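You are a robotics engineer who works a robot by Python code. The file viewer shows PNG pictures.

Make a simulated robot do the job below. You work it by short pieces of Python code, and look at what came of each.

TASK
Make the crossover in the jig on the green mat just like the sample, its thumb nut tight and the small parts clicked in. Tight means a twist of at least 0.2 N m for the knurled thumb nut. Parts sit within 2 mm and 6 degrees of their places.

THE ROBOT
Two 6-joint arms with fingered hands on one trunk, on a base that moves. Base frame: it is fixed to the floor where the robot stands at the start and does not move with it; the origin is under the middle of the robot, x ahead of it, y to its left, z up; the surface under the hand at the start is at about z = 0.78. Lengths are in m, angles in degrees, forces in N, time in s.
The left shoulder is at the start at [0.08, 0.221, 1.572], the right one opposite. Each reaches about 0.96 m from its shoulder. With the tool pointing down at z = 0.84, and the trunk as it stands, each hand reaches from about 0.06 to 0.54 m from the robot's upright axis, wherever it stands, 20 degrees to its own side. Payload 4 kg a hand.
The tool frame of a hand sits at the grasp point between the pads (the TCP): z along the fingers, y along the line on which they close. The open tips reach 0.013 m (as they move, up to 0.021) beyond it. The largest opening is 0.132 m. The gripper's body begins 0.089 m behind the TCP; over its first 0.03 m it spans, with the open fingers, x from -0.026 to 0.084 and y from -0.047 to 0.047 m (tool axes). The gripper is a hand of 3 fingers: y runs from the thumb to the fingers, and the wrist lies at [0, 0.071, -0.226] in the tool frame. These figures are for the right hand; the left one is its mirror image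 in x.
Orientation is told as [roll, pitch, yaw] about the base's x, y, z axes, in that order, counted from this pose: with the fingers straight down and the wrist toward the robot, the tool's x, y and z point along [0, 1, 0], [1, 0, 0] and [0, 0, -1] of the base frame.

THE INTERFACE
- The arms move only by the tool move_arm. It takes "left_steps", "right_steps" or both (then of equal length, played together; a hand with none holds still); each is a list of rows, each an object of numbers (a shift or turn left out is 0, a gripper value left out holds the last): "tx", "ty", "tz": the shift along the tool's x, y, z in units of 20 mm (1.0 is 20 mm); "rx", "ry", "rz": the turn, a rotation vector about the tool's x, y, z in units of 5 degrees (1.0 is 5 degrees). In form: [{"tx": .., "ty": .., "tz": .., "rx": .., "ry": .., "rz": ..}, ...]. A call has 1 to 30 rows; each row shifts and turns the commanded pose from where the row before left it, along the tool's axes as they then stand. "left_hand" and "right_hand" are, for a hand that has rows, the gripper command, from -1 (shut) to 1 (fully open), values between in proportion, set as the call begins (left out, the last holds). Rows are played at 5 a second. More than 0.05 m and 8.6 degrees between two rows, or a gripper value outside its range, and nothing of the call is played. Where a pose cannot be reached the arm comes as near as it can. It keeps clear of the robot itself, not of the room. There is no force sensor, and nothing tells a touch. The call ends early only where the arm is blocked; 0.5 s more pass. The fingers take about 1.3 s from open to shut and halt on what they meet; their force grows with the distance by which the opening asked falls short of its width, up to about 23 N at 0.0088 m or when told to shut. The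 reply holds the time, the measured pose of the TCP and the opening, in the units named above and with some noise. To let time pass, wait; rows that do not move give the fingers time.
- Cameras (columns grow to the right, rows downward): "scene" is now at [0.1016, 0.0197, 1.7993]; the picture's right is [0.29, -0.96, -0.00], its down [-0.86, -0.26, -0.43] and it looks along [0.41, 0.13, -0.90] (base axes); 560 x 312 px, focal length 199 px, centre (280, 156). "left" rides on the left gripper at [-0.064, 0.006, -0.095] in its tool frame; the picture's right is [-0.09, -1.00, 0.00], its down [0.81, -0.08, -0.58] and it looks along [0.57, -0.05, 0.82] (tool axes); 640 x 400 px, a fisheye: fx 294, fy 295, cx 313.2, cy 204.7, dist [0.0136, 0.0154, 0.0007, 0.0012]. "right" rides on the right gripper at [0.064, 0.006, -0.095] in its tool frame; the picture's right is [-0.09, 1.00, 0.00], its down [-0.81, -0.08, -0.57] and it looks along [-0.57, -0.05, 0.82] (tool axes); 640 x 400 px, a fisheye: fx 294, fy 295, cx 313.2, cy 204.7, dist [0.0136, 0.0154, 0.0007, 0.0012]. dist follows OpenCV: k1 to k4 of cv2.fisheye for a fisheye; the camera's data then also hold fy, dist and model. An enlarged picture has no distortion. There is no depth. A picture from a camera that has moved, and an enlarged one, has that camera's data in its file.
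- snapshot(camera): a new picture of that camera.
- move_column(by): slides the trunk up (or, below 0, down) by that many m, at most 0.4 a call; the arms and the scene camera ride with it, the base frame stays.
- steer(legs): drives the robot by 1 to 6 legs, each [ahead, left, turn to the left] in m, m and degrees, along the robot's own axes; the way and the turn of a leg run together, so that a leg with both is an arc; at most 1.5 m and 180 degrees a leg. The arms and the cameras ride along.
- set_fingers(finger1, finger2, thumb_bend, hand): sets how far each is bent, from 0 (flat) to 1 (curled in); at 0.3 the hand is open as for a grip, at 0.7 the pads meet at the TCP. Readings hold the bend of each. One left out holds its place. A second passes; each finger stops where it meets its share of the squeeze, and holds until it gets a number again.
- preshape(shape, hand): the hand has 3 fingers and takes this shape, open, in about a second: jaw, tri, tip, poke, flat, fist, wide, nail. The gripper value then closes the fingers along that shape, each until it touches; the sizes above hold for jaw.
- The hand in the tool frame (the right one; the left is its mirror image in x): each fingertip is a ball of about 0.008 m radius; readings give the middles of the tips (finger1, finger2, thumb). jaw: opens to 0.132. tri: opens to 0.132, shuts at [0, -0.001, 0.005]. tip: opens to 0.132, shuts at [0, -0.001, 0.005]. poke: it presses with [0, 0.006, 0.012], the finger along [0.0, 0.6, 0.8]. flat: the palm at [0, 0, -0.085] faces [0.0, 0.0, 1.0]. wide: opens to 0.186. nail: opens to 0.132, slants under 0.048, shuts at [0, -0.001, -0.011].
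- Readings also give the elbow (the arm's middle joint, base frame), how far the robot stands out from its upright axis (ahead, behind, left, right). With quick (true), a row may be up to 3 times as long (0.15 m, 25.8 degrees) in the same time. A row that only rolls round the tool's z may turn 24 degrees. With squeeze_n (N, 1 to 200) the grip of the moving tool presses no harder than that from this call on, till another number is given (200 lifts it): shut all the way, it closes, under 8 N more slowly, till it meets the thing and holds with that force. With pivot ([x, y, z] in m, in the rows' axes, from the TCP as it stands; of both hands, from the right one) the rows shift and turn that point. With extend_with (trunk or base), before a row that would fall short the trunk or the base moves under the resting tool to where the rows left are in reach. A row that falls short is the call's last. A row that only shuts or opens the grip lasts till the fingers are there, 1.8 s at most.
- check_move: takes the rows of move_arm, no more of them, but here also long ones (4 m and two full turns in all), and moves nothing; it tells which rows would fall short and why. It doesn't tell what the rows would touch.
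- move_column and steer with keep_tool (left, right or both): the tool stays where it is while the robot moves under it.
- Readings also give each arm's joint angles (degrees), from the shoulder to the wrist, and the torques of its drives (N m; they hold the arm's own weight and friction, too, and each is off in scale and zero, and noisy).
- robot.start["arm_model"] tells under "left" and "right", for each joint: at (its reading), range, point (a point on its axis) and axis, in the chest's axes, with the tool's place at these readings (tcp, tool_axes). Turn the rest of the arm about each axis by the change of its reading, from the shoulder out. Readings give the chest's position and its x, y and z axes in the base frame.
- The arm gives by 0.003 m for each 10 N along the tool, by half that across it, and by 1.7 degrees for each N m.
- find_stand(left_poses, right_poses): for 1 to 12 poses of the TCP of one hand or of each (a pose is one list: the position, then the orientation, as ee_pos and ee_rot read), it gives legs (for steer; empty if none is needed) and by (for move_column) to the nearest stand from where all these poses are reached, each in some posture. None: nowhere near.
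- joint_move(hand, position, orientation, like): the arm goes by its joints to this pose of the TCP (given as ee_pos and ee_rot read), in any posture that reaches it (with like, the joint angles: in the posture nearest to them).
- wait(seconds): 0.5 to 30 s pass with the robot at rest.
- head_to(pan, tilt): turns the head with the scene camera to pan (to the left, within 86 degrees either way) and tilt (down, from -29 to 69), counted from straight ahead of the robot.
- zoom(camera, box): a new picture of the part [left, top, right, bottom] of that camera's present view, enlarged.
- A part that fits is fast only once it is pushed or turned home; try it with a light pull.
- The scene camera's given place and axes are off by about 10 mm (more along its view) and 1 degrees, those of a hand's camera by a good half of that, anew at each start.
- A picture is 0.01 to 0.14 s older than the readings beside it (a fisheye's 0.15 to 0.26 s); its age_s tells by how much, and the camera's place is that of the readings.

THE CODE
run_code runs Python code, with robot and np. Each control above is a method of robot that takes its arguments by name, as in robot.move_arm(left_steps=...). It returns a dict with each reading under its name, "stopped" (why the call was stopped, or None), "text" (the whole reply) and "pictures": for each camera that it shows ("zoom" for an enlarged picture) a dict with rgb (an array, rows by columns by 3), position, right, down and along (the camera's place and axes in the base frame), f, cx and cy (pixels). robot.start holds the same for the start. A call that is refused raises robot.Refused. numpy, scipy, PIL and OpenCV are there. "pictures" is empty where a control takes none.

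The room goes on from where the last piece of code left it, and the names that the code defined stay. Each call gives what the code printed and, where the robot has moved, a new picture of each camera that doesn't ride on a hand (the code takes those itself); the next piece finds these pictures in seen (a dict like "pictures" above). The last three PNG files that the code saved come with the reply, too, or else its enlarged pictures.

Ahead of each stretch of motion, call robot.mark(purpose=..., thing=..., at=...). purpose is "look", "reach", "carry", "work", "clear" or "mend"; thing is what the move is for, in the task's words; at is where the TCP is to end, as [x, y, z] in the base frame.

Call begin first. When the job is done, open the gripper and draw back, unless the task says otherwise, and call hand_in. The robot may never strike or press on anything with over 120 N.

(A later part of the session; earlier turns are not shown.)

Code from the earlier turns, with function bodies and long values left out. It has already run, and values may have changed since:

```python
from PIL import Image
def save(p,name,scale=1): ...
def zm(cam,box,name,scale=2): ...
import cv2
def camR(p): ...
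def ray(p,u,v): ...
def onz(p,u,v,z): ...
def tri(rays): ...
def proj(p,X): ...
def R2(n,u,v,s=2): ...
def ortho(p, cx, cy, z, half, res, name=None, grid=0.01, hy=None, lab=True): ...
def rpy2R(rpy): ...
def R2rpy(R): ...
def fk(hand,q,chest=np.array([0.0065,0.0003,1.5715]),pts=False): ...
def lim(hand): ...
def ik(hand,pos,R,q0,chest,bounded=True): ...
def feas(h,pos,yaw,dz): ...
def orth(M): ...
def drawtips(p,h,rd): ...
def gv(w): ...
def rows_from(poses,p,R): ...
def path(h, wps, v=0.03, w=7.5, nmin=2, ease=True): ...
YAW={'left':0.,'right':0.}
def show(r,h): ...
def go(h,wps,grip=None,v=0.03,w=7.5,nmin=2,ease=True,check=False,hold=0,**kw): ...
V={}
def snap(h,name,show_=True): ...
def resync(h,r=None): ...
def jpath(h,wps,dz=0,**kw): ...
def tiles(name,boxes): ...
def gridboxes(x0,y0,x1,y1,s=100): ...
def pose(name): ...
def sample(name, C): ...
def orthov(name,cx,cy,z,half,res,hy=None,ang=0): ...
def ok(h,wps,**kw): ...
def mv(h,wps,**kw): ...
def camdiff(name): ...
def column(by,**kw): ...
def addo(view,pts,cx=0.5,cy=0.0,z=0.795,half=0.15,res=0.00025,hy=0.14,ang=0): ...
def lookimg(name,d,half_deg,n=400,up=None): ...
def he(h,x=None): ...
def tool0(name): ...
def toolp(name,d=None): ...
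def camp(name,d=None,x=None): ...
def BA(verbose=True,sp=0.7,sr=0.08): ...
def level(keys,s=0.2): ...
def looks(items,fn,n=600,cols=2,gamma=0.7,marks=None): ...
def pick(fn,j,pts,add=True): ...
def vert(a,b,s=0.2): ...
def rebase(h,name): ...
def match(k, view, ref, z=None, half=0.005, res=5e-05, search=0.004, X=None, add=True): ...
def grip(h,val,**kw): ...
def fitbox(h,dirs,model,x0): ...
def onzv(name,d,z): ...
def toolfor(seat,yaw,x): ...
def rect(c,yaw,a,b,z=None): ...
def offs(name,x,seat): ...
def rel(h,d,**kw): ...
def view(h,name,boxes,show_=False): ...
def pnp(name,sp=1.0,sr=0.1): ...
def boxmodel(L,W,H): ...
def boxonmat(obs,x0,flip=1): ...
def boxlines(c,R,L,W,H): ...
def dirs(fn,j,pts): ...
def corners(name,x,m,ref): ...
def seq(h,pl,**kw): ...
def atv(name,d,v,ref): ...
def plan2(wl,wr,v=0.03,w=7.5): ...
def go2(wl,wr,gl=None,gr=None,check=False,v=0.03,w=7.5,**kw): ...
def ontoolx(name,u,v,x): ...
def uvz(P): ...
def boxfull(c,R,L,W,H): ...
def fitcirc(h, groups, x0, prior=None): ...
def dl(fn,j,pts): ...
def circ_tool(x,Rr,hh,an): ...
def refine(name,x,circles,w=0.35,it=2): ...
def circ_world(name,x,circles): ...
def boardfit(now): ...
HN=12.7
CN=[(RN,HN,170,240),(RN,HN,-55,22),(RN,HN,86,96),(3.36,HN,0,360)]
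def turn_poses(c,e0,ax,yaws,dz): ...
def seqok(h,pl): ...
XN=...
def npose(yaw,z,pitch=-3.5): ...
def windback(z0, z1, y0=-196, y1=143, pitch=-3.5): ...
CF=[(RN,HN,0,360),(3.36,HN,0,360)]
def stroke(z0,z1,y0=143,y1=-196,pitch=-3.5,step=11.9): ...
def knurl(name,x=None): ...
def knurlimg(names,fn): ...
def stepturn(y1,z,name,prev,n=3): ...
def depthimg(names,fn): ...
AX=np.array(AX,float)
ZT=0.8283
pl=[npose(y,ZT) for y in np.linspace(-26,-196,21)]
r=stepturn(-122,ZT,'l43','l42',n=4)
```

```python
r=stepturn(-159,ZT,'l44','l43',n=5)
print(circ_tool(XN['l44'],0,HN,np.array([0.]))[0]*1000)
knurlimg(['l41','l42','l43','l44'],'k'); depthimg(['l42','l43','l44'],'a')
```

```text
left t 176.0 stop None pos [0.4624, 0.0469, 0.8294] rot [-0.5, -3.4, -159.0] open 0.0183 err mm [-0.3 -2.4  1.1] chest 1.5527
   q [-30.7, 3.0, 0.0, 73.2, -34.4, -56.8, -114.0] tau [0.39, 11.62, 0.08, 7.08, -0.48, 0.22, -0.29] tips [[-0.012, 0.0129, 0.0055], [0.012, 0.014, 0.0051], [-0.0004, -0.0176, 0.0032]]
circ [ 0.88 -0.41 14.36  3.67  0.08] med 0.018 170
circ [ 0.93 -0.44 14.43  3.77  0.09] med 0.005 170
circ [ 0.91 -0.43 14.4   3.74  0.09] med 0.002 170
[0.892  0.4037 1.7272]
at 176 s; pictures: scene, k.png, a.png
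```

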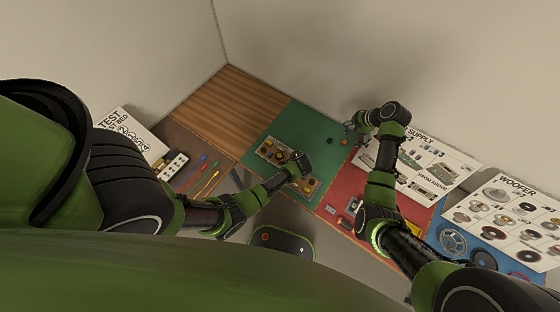

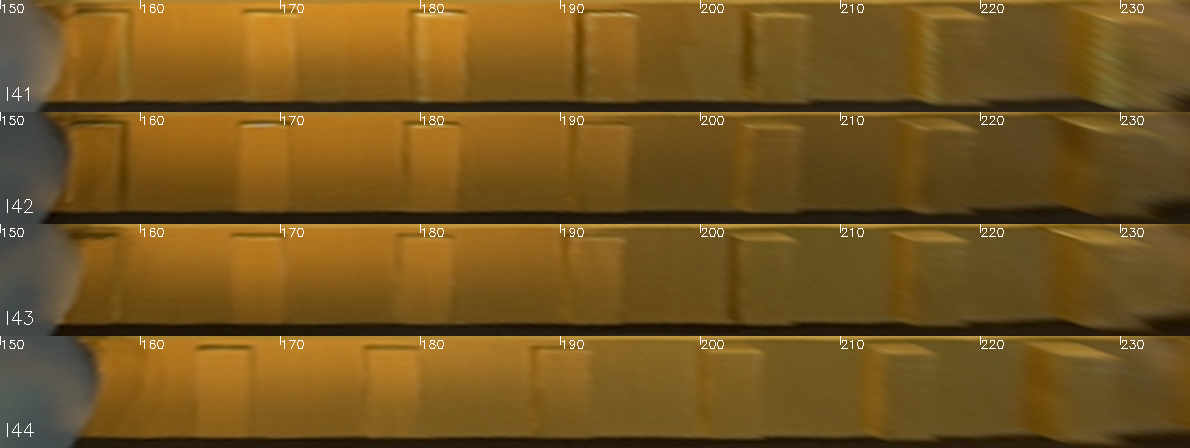

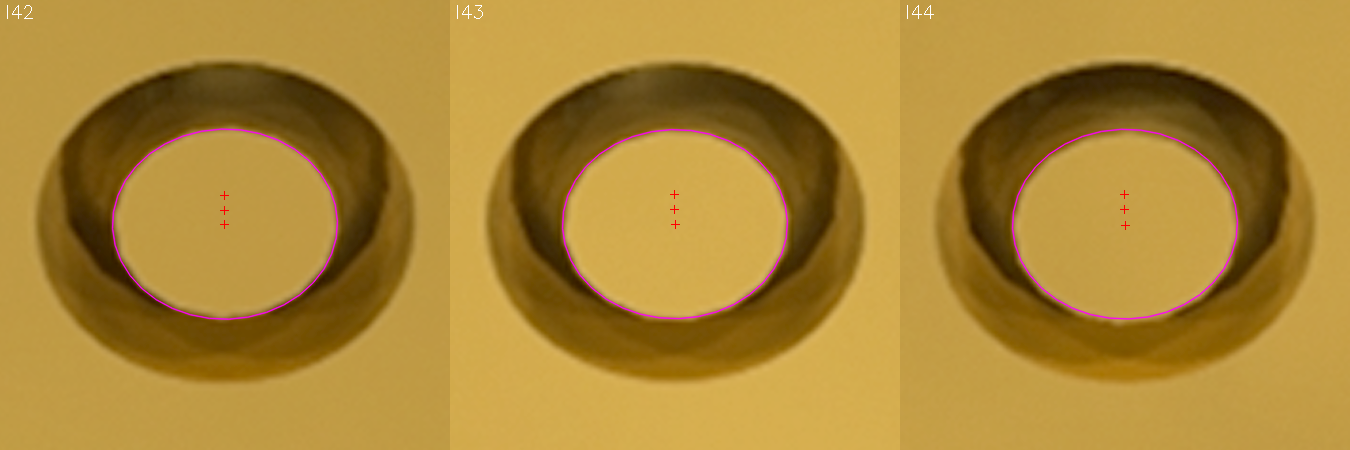

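```python
r=stepturn(-176,ZT,'l45','l44',n=3)
print(circ_tool(XN['l45'],0,HN,np.array([0.]))[0]*1000)
knurlimg(['l42','l43','l44','l45'],'k'); depthimg(['l43','l44','l45'],'a')
z1=robot.zoom(camera='right',box=[235,180,375,280])['pictures']['zoom']['rgb']
z2=robot.zoom(camera='left',box=[200,80,460,330])['pictures']['zoom']['rgb']
Image.fromarray(np.hstack([z1,z2])).save('b.png')
```

```text
left t 177.1 stop None pos [0.4621, 0.0466, 0.8298] rot [-0.2, -3.6, -175.6] open 0.0177 err mm [-0.7 -2.5  1.5] chest 1.5527
   q [-28.8, 1.1, 0.0, 75.5, -26.3, -47.9, -134.0] tau [0.67, 10.2, 0.18, 6.56, -0.01, 0.5, -0.33] tips [[-0.0124, 0.0126, 0.0042], [0.012, 0.013, 0.0049], [0.0005, -0.019, 0.0031]]
circ [ 0.82 -0.91 14.6   3.94  0.02] med 0.023 172
circ [ 0.74 -0.9  14.5   3.87 -0.07] med 0.017 171
circ [ 0.9  -0.93 14.69  3.86  0.09] med 0.005 171
[ 0.8771 -0.0736  2.0194]
at 177 s; pictures: scene, k.png, a.png, b.png
```

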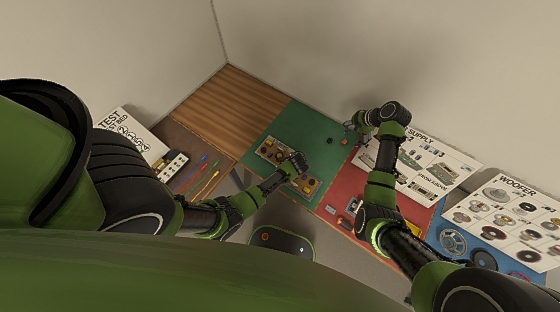

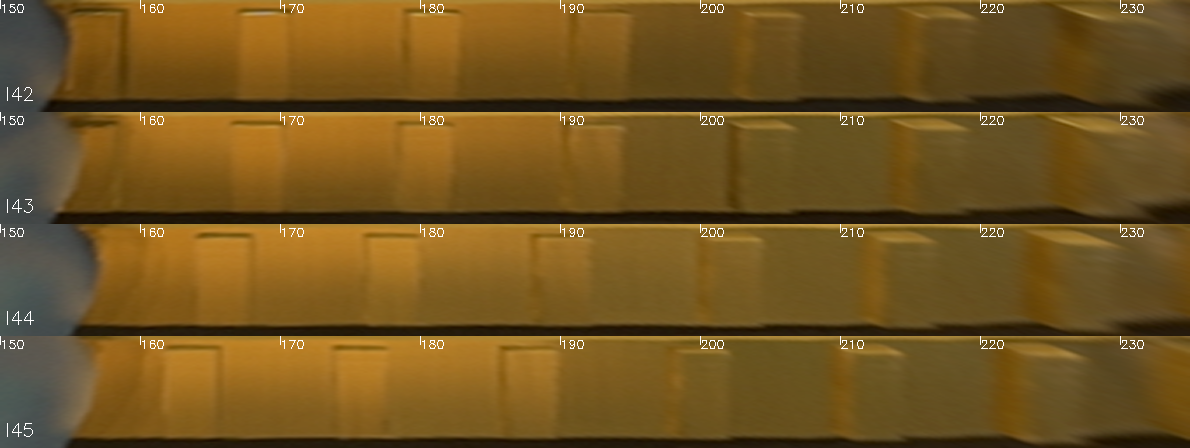

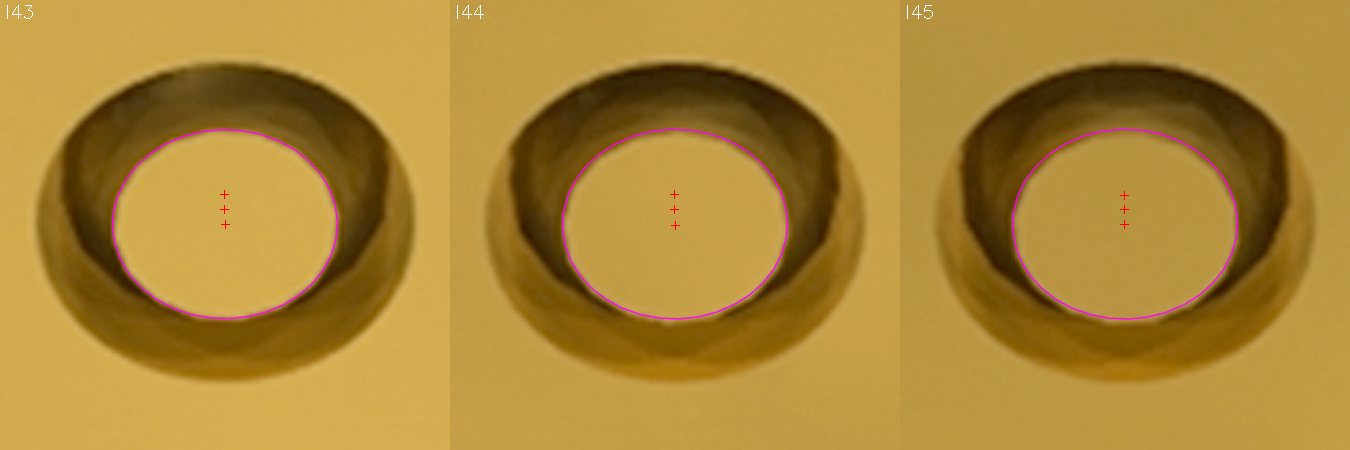

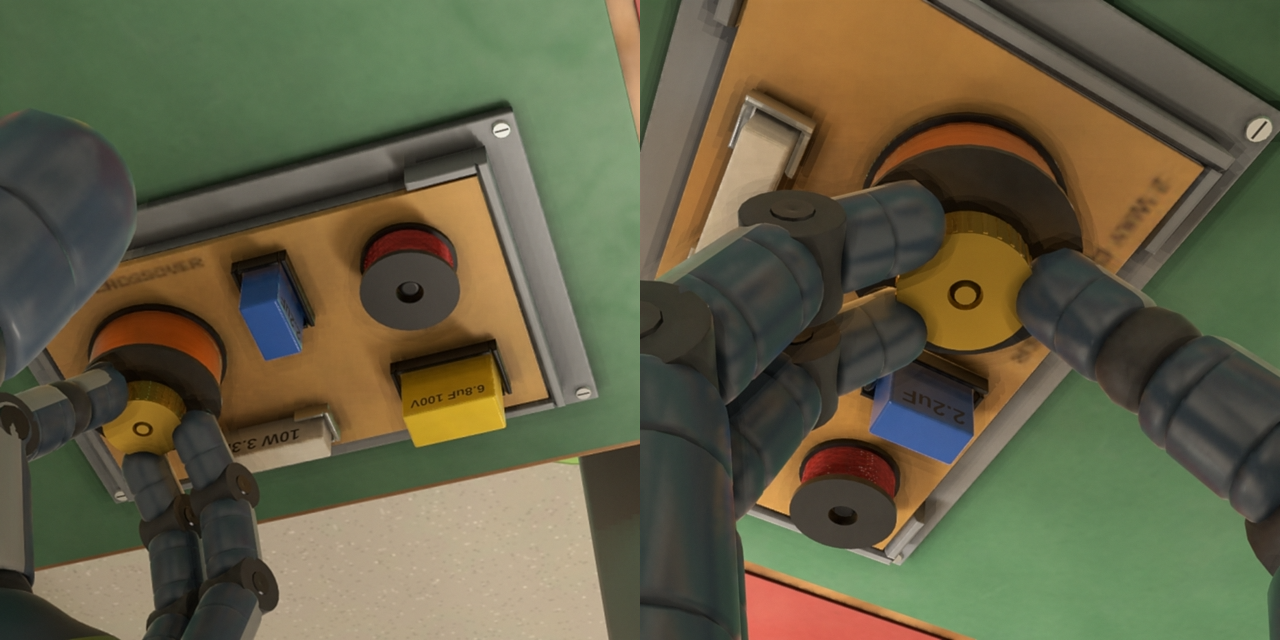

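```python
r=stepturn(-195,ZT,'l46','l45',n=3)
print(circ_tool(XN['l46'],0,HN,np.array([0.]))[0]*1000)
knurlimg(['l43','l44','l45','l46'],'k'); depthimg(['l44','l45','l46'],'a')
z1=robot.zoom(camera='right',box=[235,180,375,280])['pictures']['zoom']['rgb']
z2=robot.zoom(camera='left',box=[200,80,460,330])['pictures']['zoom']['rgb']
Image.fromarray(np.hstack([z1,z2])).save('b.png')
```

```text
left t 178.2 stop None pos [0.4619, 0.0475, 0.83] rot [0.0, -3.6, 165.5] open 0.0176 err mm [-0.8 -1.4  1.7] chest 1.5527
   q [-26.0, 0.0, 0.0, 76.8, -10.4, -41.2, -162.9] tau [-0.24, 10.93, 0.37, 7.99, 0.22, 0.95, -0.34] tips [[-0.0124, 0.0126, 0.0042], [0.012, 0.013, 0.0049], [0.0005, -0.019, 0.0031]]
circ [ 0.76 -0.85 14.9   3.77  0.1 ] med 0.021 171
circ [ 0.73 -0.84 14.88  3.77  0.08] med 0.004 171
circ [ 0.71 -0.84 14.85  3.78  0.08] med 0.003 171
[ 0.6951 -0.0016  2.178 ]
at 178 s; pictures: scene, k.png, a.png, b.png
```

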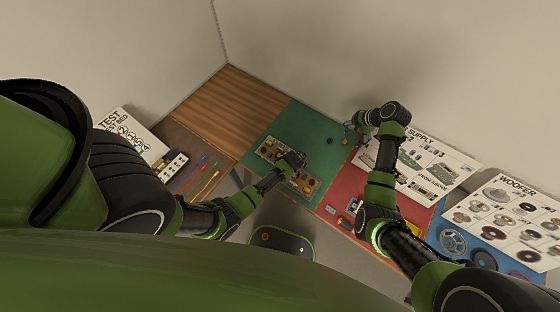

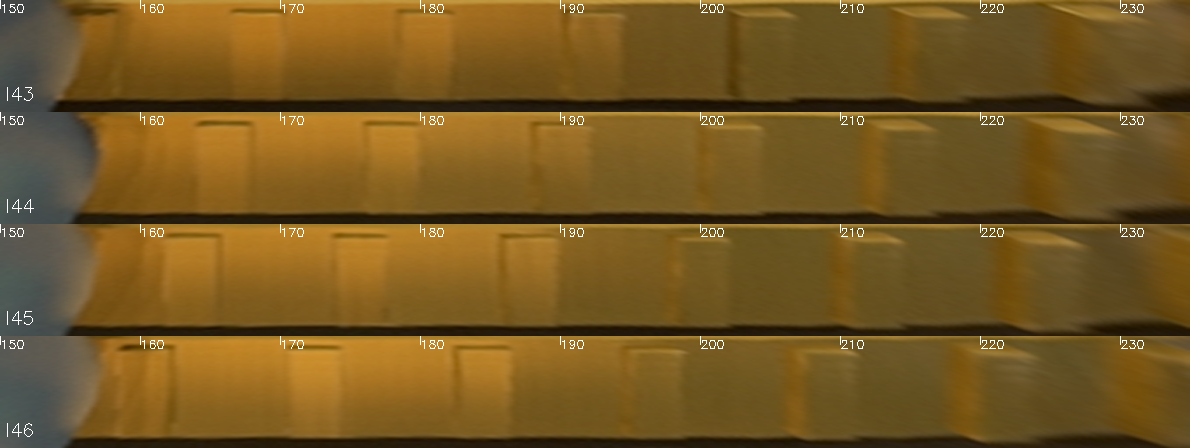

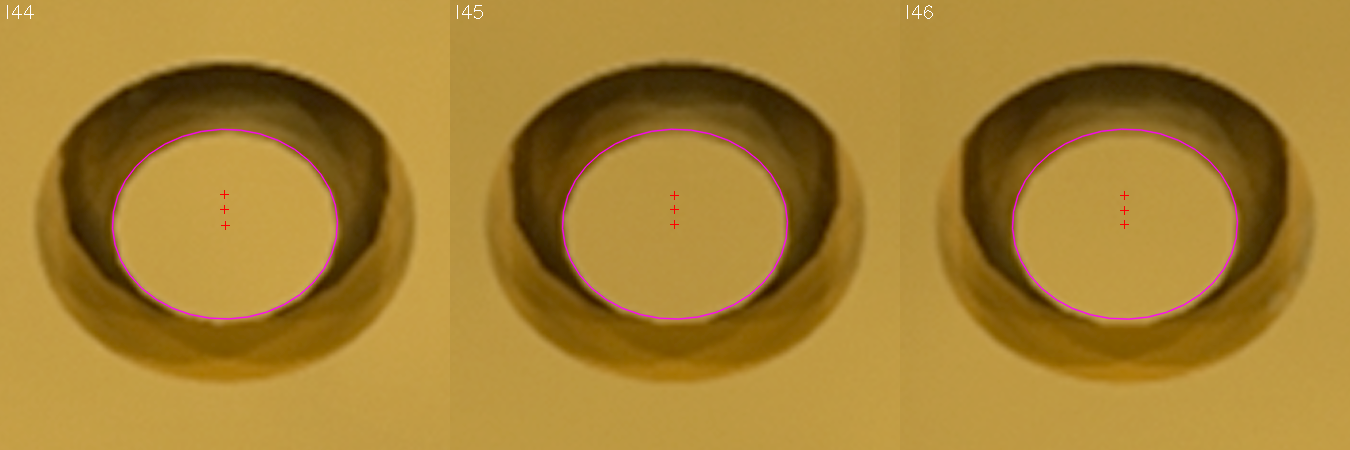

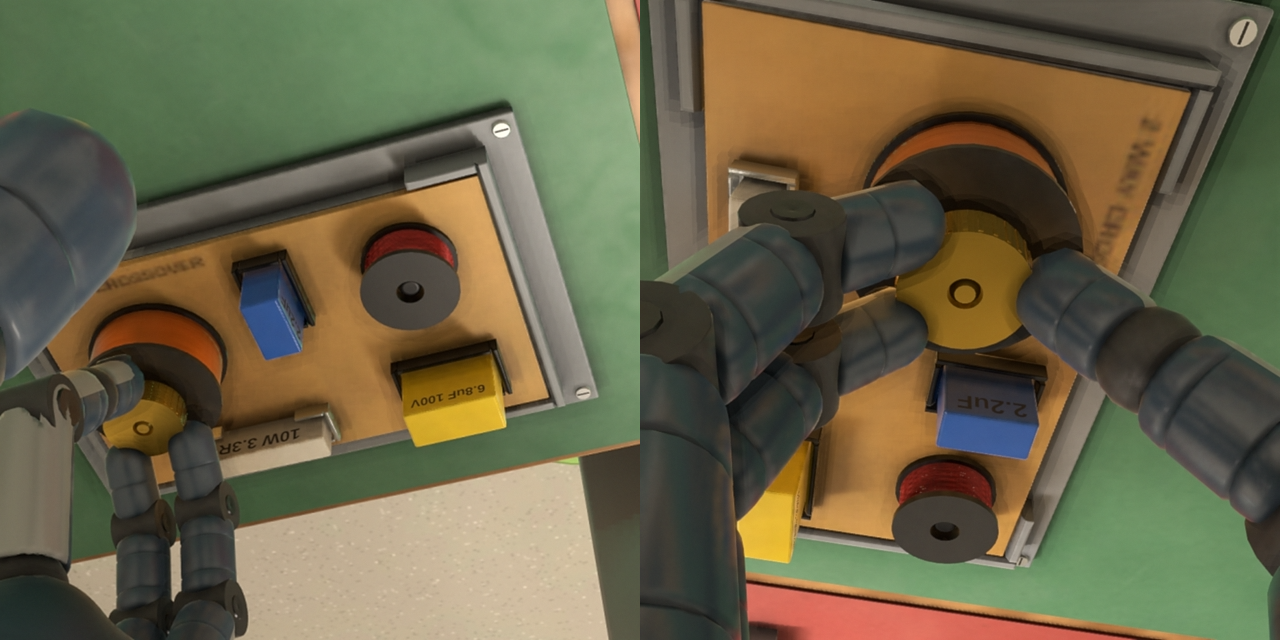

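```python
def avg(n=12):
    T=[];E=[];Q=[]
    for i in range(n):
        r=robot.snapshot(camera='left')
        T.append(r['left_joint torques']);E.append(r['left_ee_rot']);Q.append(r['left_joint angles'])
    T,E,Q=map(np.array,(T,E,Q))
    print('t',r['time'],'tau',np.round(T.mean(0),3),'sd',np.round(T.std(0),3)); print('rot',np.round(E.mean(0),2),'sd',np.round(E.std(0),2),'cmd yaw',YAW['left']); print('q',np.round(Q.mean(0),2))
    return T,E,Q
A46=avg()
for k in V:
    if k.startswith('l') and k[1:3].isdigit() and int(k[1:3])>=25:
        rd=V[k]['rd']; print(k,rd['time'],rd['left_ee_rot'],rd['left_joint torques'][-1],rd['left_opening'])
```

```text
Traceback (most recent call last):
  File "code123", line 9, in <module>
    A46=avg()
  File "code123", line 5, in avg
    T.append(r['left_joint torques']);E.append(r['left_ee_rot']);Q.append(r['left_joint angles'])
             ~^^^^^^^^^^^^^^^^^^^^^^
KeyError: 'left_joint torques'
at 178 s; pictures: none, as the robot has not moved
```

```python
r=robot.snapshot(camera='left'); print(r.keys()); print(r['text'])
for k in V:
    if k.startswith('l') and k[1:3].isdigit() and int(k[1:3])>=25:
        rd=V[k]['rd']; print(k,rd.get('time'),rd.get('left_ee_rot'),rd.get('left_joint torques',[None])[-1],rd.get('left_opening'))
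```

```text
dict_keys(['stopped', 'text', 'taken', 'pictures'])
taken
l25 107.5 [0.9, -4.1, 141.9] -0.04 0.0177
l26 112.7 [0.9, -3.8, -38.1] -0.14 0.0165
l27 117.1 [0.8, -4.1, 164.0] -0.04 0.0164
l28 123.1 [0.0, -3.7, 143.2] -0.17 0.0461
l29 124.9 [0.0, -3.7, 143.2] -0.23 0.0189
l30 131.5 [0.0, -3.5, 164.1] -0.1 0.0173
l31 137.0 [0.2, -3.8, 143.1] -0.12 0.0458
l31b 138.8 [0.1, -3.8, 143.0] -0.17 0.0174
l32 146.0 [-0.1, -3.6, 164.2] -0.13 0.0172
l33 154.4 [0.1, -3.9, 143.1] -0.28 0.0201
l34 159.6 [-0.3, -3.3, -111.9] -0.73 0.0202
l35 160.9 [-0.5, -3.5, -131.8] -0.48 0.0202
l36 162.3 [-0.5, -3.8, -163.7] -0.5 0.0196
l37 163.6 [-0.2, -3.8, 164.0] -0.4 0.0194
l38 167.8 [0.0, -3.3, -25.7] -0.23 0.0401
l39 167.8 [0.0, -3.3, -25.7] -0.23 0.0401
l40 169.9 [0.1, -3.1, -25.8] -0.18 0.0183
l41 171.5 [-0.1, -3.2, -55.9] -0.09 0.0184
l42 173.1 [-0.3, -3.2, -88.9] -0.21 0.0184
l43 174.5 [0.1, -3.4, -122.0] -0.24 0.0183
l44 176.0 [-0.5, -3.4, -159.0] -0.29 0.0183
l45 177.1 [-0.2, -3.6, -175.6] -0.33 0.0177
l46 178.2 [0.0, -3.6, 165.5] -0.34 0.0176
at 178 s; pictures: none, as the robot has not moved
```

```python
robot.mark(purpose='work',thing='knurled thumb nut',at=[float(v) for v in npose(-195,ZT)[0]])
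pl=[npose(-195,ZT+0.0005),npose(-195,ZT+0.0015)]
ys=[-191,-183,-175,-167,-159,-151,-143,-135,-127,-122,-122,-122]
zs=[0.0025]*8+[0.0015,0.0005,0,0]
pl2=[npose(y,ZT+z) for y,z in zip(ys,zs)]
assert seqok('left',pl+pl2)
r=seq('left',pl+pl2,left_hand=gv(0.032))
view('left','l47o',[[285,140,385,245]],False); XN['l47o']=refine('l47o',XN['l43'],CF,w=1.2,it=3); XN['l47o']=refine('l47o',XN['l47o'],CF,w=0.6,it=2)
print(circ_tool(XN['l47o'],0,HN,np.array([0.]))[0]*1000)
```

```text
left t 183.0 stop None pos [0.4634, 0.048, 0.8304] rot [-0.2, -3.6, -121.8] open 0.0323 err mm [ 0.9 -1.6  2.1] chest 1.5527
   q [-32.3, 8.6, 0.0, 66.3, -37.5, -78.2, -80.5] tau [-0.17, 12.08, 0.52, 5.26, -0.2, 0.05, -0.1] tips [[-0.0122, 0.0242, 0.0049], [0.0122, 0.0242, 0.0051], [-0.0002, -0.0248, 0.0038]]
circ [ 0.89 -0.05 15.64  3.56  0.06] med 0.026 229
circ [ 0.73 -0.04 15.45  3.7  -0.12] med 0.007 230
circ [ 0.72 -0.04 15.43  3.76 -0.13] med 0.006 230
circ [ 0.82 -0.04 15.55  3.68  0.01] med 0.006 231
circ [ 0.86 -0.06 15.6   3.69  0.06] med 0.003 231
[0.8498 0.7599 2.9224]
at 183 s; pictures: scene, 671_zoom.png
```

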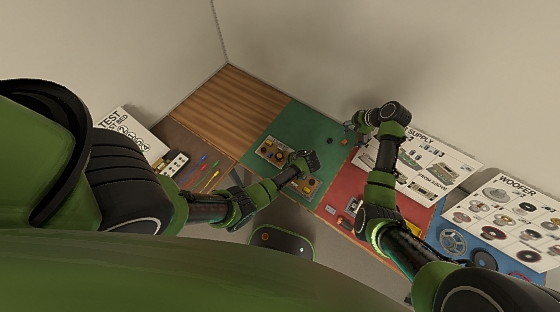

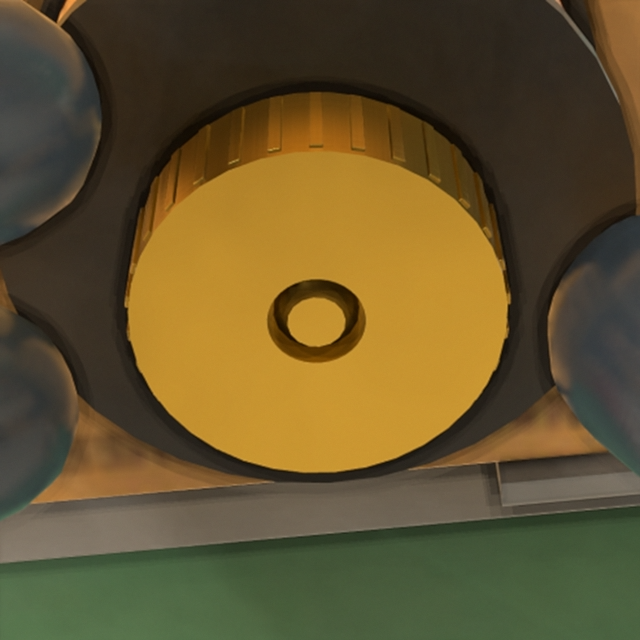

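```python
ZT=0.8279
r=seq('left',[npose(-122,ZT)],left_hand=-1.0)
r=grip('left',-1.0)
view('left','l47',[[285,140,385,245]],False); XN['l47']=refine('l47',XN['l43'],CN,w=1.2,it=3); XN['l47']=refine('l47',XN['l47'],CN,w=0.6,it=2)
print(circ_tool(XN['l47'],0,HN,np.array([0.]))[0]*1000)
r=stepturn(-141,ZT,'l48','l47',n=3)
print(circ_tool(XN['l48'],0,HN,np.array([0.]))[0]*1000)
knurlimg(['l47','l48'],'k'); depthimg(['l46','l47','l48'],'a')
```

```text
left t 184.4 stop None pos [0.4615, 0.048, 0.8295] rot [-0.2, -3.5, -121.9] open 0.0181 err mm [-1.  -1.6  1.6] chest 1.5527
   q [-32.2, 8.7, 0.0, 66.0, -37.5, -78.0, -80.5] tau [0.97, 11.72, 0.09, 5.34, -0.47, 0.0, -0.19] tips [[-0.0126, 0.0137, 0.0048], [0.0123, 0.0151, 0.0049], [0.0001, -0.0185, 0.0028]]
left t 184.7 stop None pos [0.4615, 0.048, 0.8295] rot [-0.3, -3.5, -121.8] open 0.018 err mm [-1.  -1.6  1.6] chest 1.5527
   q [-32.2, 8.7, 0.0, 66.0, -37.5, -78.0, -80.5] tau [0.63, 12.22, 0.29, 5.21, -0.43, -0.08, -0.14] tips [[-0.0126, 0.0137, 0.0048], [0.0123, 0.0151, 0.0049], [0.0001, -0.0185, 0.0028]]
circ [ 0.34 -0.15 14.31  3.64  0.12] med 0.023 173
circ [ 0.29 -0.14 14.25  3.68  0.09] med 0.004 173
circ [ 0.25 -0.13 14.19  3.71  0.06] med 0.003 172
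circ [ 0.26 -0.12 14.21  3.66  0.06] med 0.004 171
circ [ 0.29 -0.13 14.23  3.7   0.09] med 0.002 171
[0.2652 0.6882 1.5613]
left t 185.8 stop None pos [0.4613, 0.0482, 0.8294] rot [-0.5, -3.6, -140.7] open 0.0178 err mm [-1.3 -1.2  1.5] chest 1.5527
   q [-31.9, 5.8, 0.0, 69.7, -37.7, -67.6, -96.4] tau [0.04, 11.56, 0.39, 6.85, -0.07, 0.5, -0.42] tips [[-0.0118, 0.0127, 0.0052], [0.0118, 0.0143, 0.0056], [0.0001, -0.0185, 0.0028]]
circ [ 0.88 -0.24 14.19  3.6   0.29] med 0.022 172
circ [ 1.09 -0.28 14.4   3.64  0.59] med 0.008 171
circ [ 1.06 -0.26 14.36  3.57  0.57] med 0.004 171
[0.9378 0.5314 1.6896]
at 186 s; pictures: scene, k.png, a.png
```

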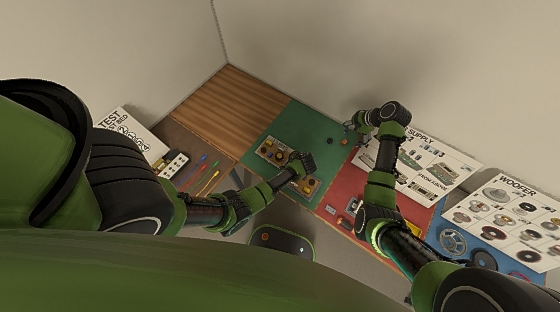

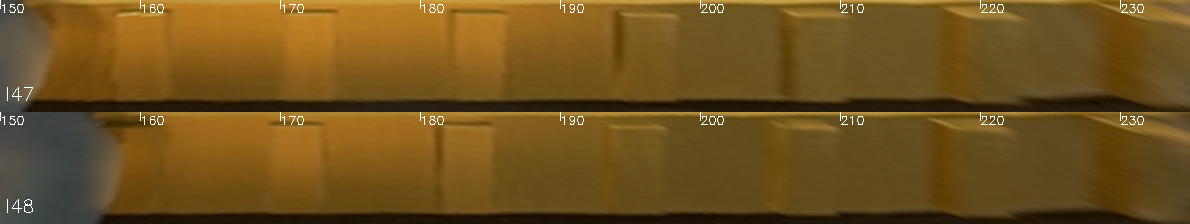

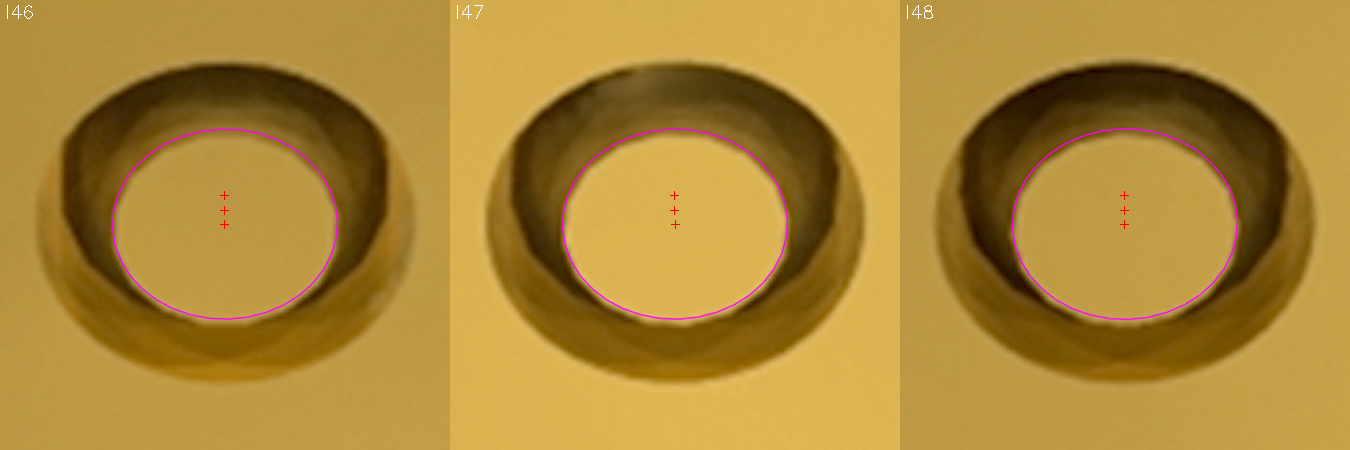

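```python
print(CN,CF,HN)
def holeun(name,r0=2.0,r1=3.8,hh=None):
    x=XN[name]; tc,Rc=he('left'); an=np.radians(np.arange(0,360,0.25)); rs=np.linspace(r1,r0,90)
    C=np.stack([(circ_tool(x,r_,HN if hh is None else hh,an)-tc)@Rc for r_ in rs],0)
    return sample(name,C.reshape(-1,3)).reshape(len(rs),len(an),3).astype(np.float32)
ims=[]
for nm in ['l42','l43','l44','l45','l46','l47o','l47','l48']:
    I=holeun(nm).mean(2); I=I-cv2.GaussianBlur(I,(0,0),14); I=np.clip(128+I*7,0,255).astype(np.uint8); I=cv2.cvtColor(I,cv2.COLOR_GRAY2RGB)
    cv2.putText(I,nm,(5,15),0,0.5,(255,0,0),1)
    for a in range(0,360,30): cv2.line(I,(a*4,0),(a*4,6),(255,255,0),1)
    ims.append(I)
Image.fromarray(np.vstack(ims)).save('h.png')
```

```text
[(12.97, 12.7, 170, 240), (12.97, 12.7, -55, 22), (12.97, 12.7, 86, 96), (3.36, 12.7, 0, 360)] [(12.97, 12.7, 0, 360), (3.36, 12.7, 0, 360)] 12.7
at 186 s; pictures: h.png
```

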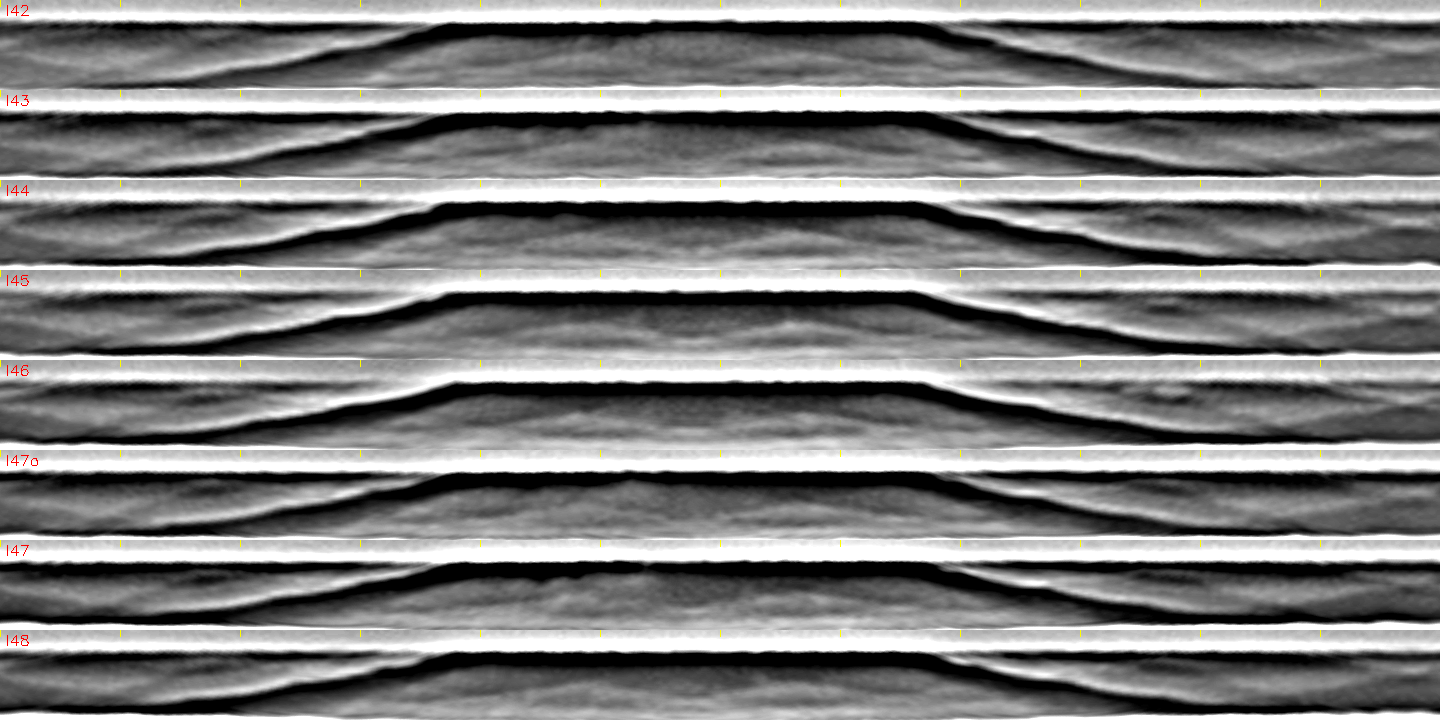

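```python
from scipy.optimize import least_squares
from scipy.ndimage import gaussian_filter1d
def edges(name,R0,hh,an,w=0.35,n=71):
    x=XN[name]; tc,Rc=he('left'); off=np.linspace(-w,w,n)
    C=np.stack([(circ_tool(x,R0+o,hh,an)-tc)@Rc for o in off],1)
    I=sample(name,C.reshape(-1,3)).reshape(len(an),n,3).astype(np.float32)[...,:2].mean(2)
    G=np.abs(gaussian_filter1d(I,4,axis=1,order=1)); out=[];wt=[]
    for g in G:
        k=int(np.clip(g[5:-5].argmax()+5,1,n-2)); d=0.5*(g[k-1]-g[k+1])/(g[k-1]-2*g[k]+g[k+1]-1e-9)
        out.append(R0+off[k]+np.clip(d,-1,1)*(off[1]-off[0])); wt.append(g[k])
    return np.array(out),np.array(wt)
def cfit(an,r,w):
    A=np.c_[np.ones_like(an),np.cos(an),np.sin(an)]
    s=least_squares(lambda p:(A@p-r),[r.mean(),0,0],loss='soft_l1',f_scale=0.01).x
    return s
an=np.radians(np.arange(0,360,2.))
res={}
for nm in ['l35','l36','l37','l39','l40','l41','l42','l43','l44','l45','l46','l47o','l47','l48']:
    r1,w1=edges(nm,2.03,HN,an); s1=cfit(an,r1,w1)
    r2,w2=edges(nm,3.36,HN,an); s2=cfit(an,r2,w2)
    res[nm]=s1[1]-s2[1]
    print(nm,V[nm]['rd']['left_ee_rot'][2],np.round(s1,3),np.round(s2,3),'shift',np.round(s1[1:]-s2[1:],3),'height mm',round((s1[1]-s2[1])/ (64/96.5),3))
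```

```text
l35 -131.8 [ 1.97  -0.22   0.037] [3.371 0.004 0.002] shift [-0.224  0.035] height mm -0.338
l36 -163.7 [ 1.972 -0.191  0.027] [ 3.375  0.003 -0.004] shift [-0.194  0.031] height mm -0.292
l37 164.0 [ 1.974 -0.141  0.018] [ 3.374  0.003 -0.004] shift [-0.144  0.022] height mm -0.217
l39 -25.7 [ 1.977 -0.142  0.028] [3.372 0.003 0.002] shift [-0.145  0.026] height mm -0.219
l40 -25.8 [ 1.973 -0.143  0.018] [ 3.366  0.002 -0.009] shift [-0.145  0.027] height mm -0.219
l41 -55.9 [ 1.98  -0.089  0.007] [ 3.372  0.005 -0.01 ] shift [-0.094  0.017] height mm -0.142
l42 -88.9 [ 1.979 -0.029 -0.011] [ 3.367  0.004 -0.014] shift [-0.033  0.003] height mm -0.05
l43 -122.0 [ 1.984  0.022 -0.017] [ 3.367 -0.002 -0.014] shift [ 0.024 -0.003] height mm 0.036
l44 -159.0 [ 1.985  0.078 -0.019] [ 3.368  0.    -0.008] shift [ 0.078 -0.011] height mm 0.117
l45 -175.6 [ 1.987  0.098 -0.022] [ 3.368 -0.001 -0.009] shift [ 0.098 -0.014] height mm 0.148
l46 165.5 [ 1.982  0.126 -0.03 ] [ 3.366  0.009 -0.011] shift [ 0.116 -0.019] height mm 0.176
l47o -121.8 [ 1.984  0.055 -0.017] [ 3.368  0.002 -0.011] shift [ 0.053 -0.006] height mm 0.079
l47 -121.8 [ 1.985  0.114 -0.026] [ 3.367 -0.003 -0.009] shift [ 0.116 -0.017] height mm 0.176
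l48 -140.7 [ 1.987  0.124 -0.021] [ 3.366  0.004 -0.003] shift [ 0.119 -0.018] height mm 0.18
at 186 s; pictures: none, as the robot has not moved
```

```python
knurlimg(['l45','l46','l47o','l47','l48'],'k'); depthimg(['l46','l47o','l47','l48'],'a')
for nm in ['l46','l47o','l47','l48']: print(nm,np.round(XN[nm],2))
```

```text
l46 [ 0.71 -0.84 14.85  3.78  0.08  0.  ]
l47o [ 0.86 -0.06 15.6   3.69  0.06  0.  ]
l47 [ 0.29 -0.13 14.23  3.7   0.09  0.  ]
l48 [ 1.06 -0.26 14.36  3.57  0.57  0.  ]
at 186 s; pictures: k.png, a.png
```

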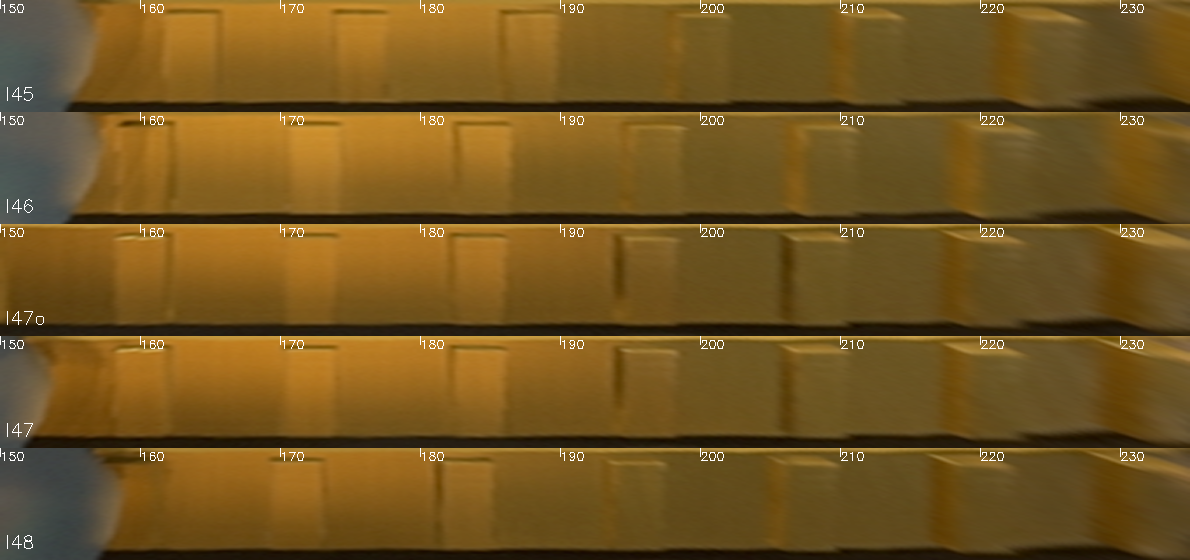

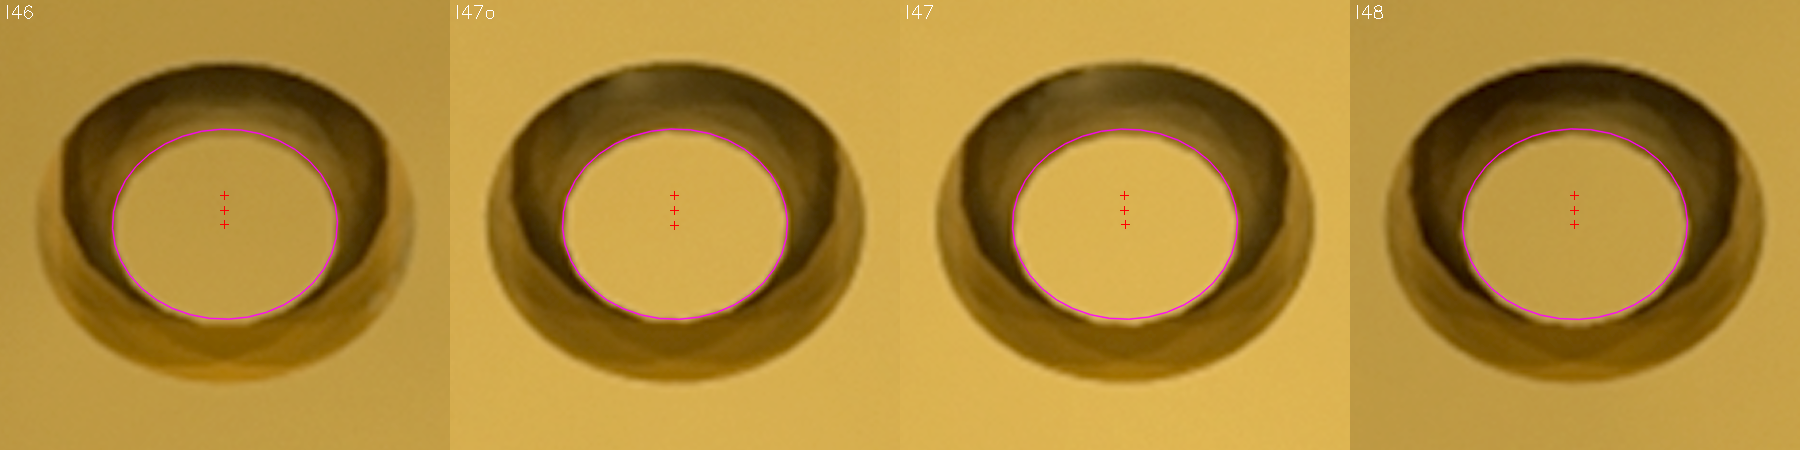

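```python
def hgt(nm):
    r1,w1=edges(nm,2.03,HN,an); s1=cfit(an,r1,w1); r2,w2=edges(nm,3.36,HN,an); s2=cfit(an,r2,w2)
    return round((s1[1]-s2[1])/(64/96.5),3)
an=np.radians(np.arange(0,360,2.))
r=stepturn(-158,ZT,'l49','l48',n=3)
print(circ_tool(XN['l49'],0,HN,np.array([0.]))[0]*1000,[hgt(n) for n in ['l47','l48','l49']])
knurlimg(['l47','l48','l49'],'k')
z1=robot.zoom(camera='right',box=[235,180,375,280])['pictures']['zoom']['rgb']
z2=robot.zoom(camera='left',box=[200,80,460,330])['pictures']['zoom']['rgb']
Image.fromarray(np.hstack([z1,z2])).save('b.png')
```

```text
left t 186.9 stop None pos [0.4621, 0.0467, 0.8295] rot [-0.3, -3.6, -157.5] open 0.0178 err mm [-0.6 -2.6  1.6] chest 1.5527
   q [-30.8, 3.3, 0.0, 72.7, -34.5, -57.4, -112.7] tau [1.09, 8.86, 0.4, 5.93, -0.25, -0.18, -0.53] tips [[-0.0118, 0.0149, 0.0047], [0.0122, 0.0122, 0.004], [0.0001, -0.0185, 0.0028]]
circ [ 2.03 -1.12 15.85  6.41  1.9 ] med 0.316 129
circ [ 1.71 -1.29 16.09  7.08  0.92] med 0.234 103
circ [ 3.65 -1.68 18.3   7.24  3.68] med 0.257 109
[ 2.8312 -0.0798  5.7281] [np.float64(0.176), np.float64(0.18), np.float64(-0.077)]
at 187 s; pictures: scene, k.png, b.png
```

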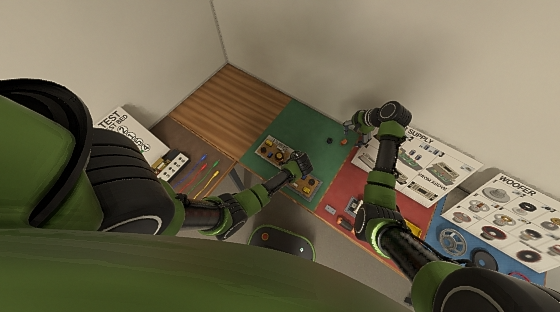

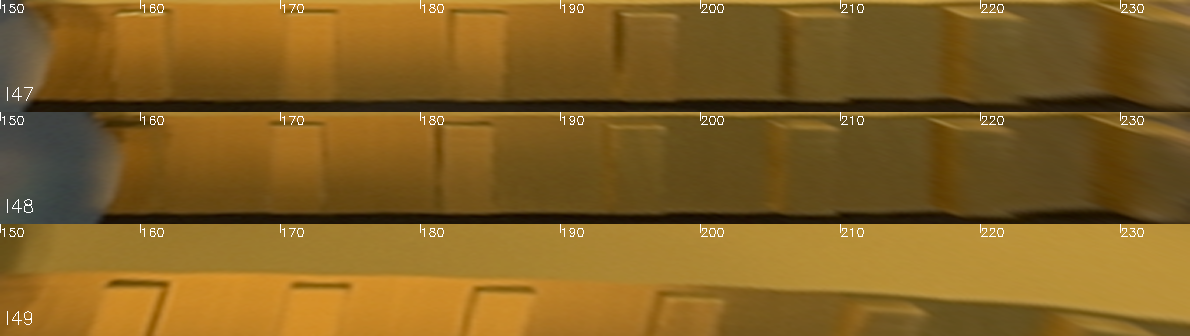

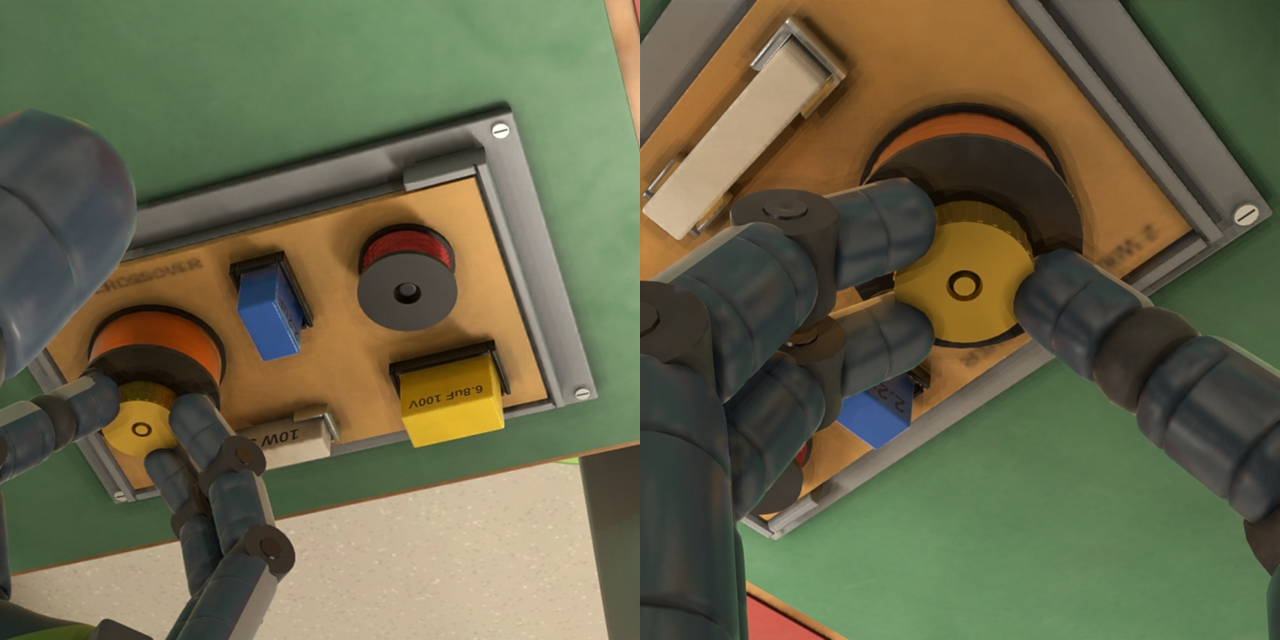

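```python
x0=XN['l48']+np.array([-2.0,0,0,0,0,0])
x=refine('l49',x0,CN,w=1.2,it=4); XN['l49']=refine('l49',x,CN,w=0.5,it=3)
print(circ_tool(XN['l49'],0,HN,np.array([0.]))[0]*1000,[hgt(n) for n in ['l47','l48','l49']])
knurlimg(['l47','l48','l49'],'k'); depthimg(['l47','l48','l49'],'a')
```

```text
circ [-0.84 -0.52 14.84  3.81  1.03] med 0.031 171
circ [-0.73 -0.53 14.96  3.74  1.23] med 0.005 171
circ [-0.61 -0.53 15.09  3.66  1.4 ] med 0.003 171
circ [-0.64 -0.52 15.06  3.63  1.36] med 0.002 171
circ [-1.36 -0.4  14.21  3.77  0.38] med 0.018 171
circ [-1.29 -0.41 14.29  3.78  0.45] med 0.005 171
circ [-1.34 -0.39 14.23  3.74  0.39] med 0.002 171
[-1.43    0.4359  1.5582] [np.float64(0.176), np.float64(0.18), np.float64(0.182)]
at 187 s; pictures: k.png, a.png
```

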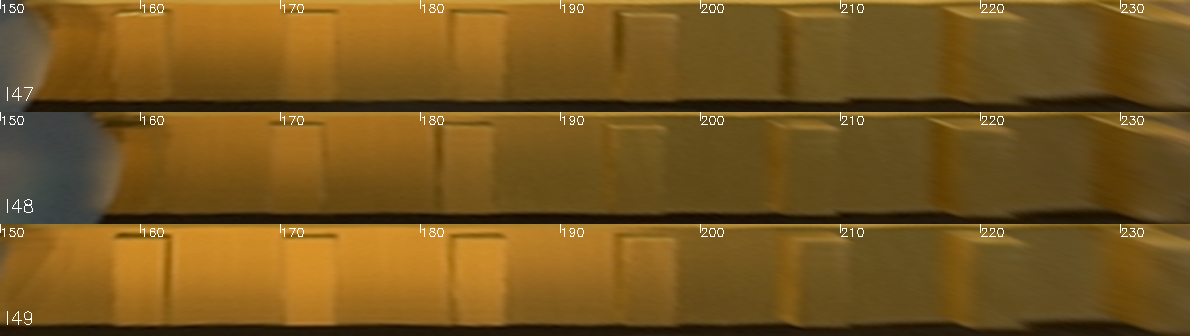

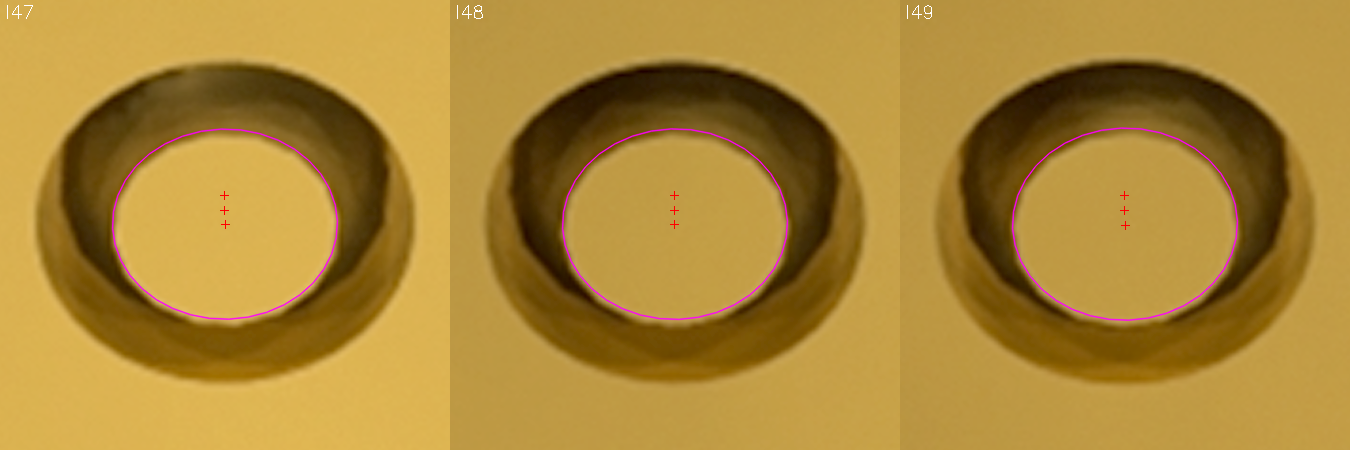

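```python
def fitn(name,prev):
    best=None
    import io,contextlib
    for dx in (0,-1.2,1.2,-2.4,2.4):
        f=io.StringIO()
        with contextlib.redirect_stdout(f):
            x=refine(name,XN[prev]+np.array([dx,0,0,0,0,0]),CN,w=1.0,it=3); x=refine(name,x,CN,w=0.5,it=3)
        last=f.getvalue().strip().split('\n')[-1].split(); med=float(last[-2]); n=int(last[-1])
        if best is None or (med,-n)<best[0]: best=((med,-n),x)
        if med<0.01 and n>160: break
    XN[name]=best[1]; print(name,best[0],np.round(best[1],2))
RZ={}
def rz(name):
    RZ[name]=robot.zoom(camera='right',box=[245,232,285,272])['pictures']['zoom']['rgb']
rz('l49')
for y,nm,pv in [(-166,'l50','l49'),(-174,'l51','l50')]:
    r=seq('left',[npose(y,ZT)]*3)
    view('left',nm,[[285,140,385,245]],False); rz(nm)
fitn('l50','l49'); fitn('l51','l50')
print([hgt(n) for n in ['l47','l48','l49','l50','l51']])
knurlimg(['l48','l49','l50','l51'],'k')
Image.fromarray(np.hstack([cv2.resize(RZ[n],(500,500)) for n in ['l49','l50','l51']])).save('b.png')
```

```text
left t 187.6 stop None pos [0.4641, 0.0448, 0.8288] rot [-0.3, -3.3, -165.5] open 0.0173 err mm [ 1.3 -4.4  0.9] chest 1.5521
   q [-30.3, 2.3, 0.0, 73.8, -32.2, -52.9, -120.8] tau [2.78, 9.18, 0.51, 5.51, -1.21, -0.21, -0.95] tips [[-0.0116, 0.0161, 0.0051], [0.0123, 0.0104, 0.0044], [0.0001, -0.0185, 0.0028]]
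left t 188.4 stop None pos [0.4629, 0.0445, 0.8302] rot [-0.3, -3.4, -173.6] open 0.0169 err mm [ 0.1 -4.6  2.3] chest 1.5522
   q [-29.3, 1.6, 0.0, 74.8, -27.7, -48.7, -131.0] tau [2.9, 7.63, 0.5, 4.74, -1.11, -0.45, -0.76] tips [[-0.0116, 0.0168, 0.0056], [0.0125, 0.0092, 0.0041], [0.0006, -0.0173, 0.0039]]
l50 (0.002, -168) [-2.33 -0.11 14.6   3.48  0.36  0.  ]
l51 (0.01, -163) [-3.84  0.08 14.8   2.88  1.46  0.  ]
[np.float64(0.176), np.float64(0.18), np.float64(0.182), np.float64(0.181), np.float64(0.175)]
at 188 s; pictures: scene, k.png, b.png
```

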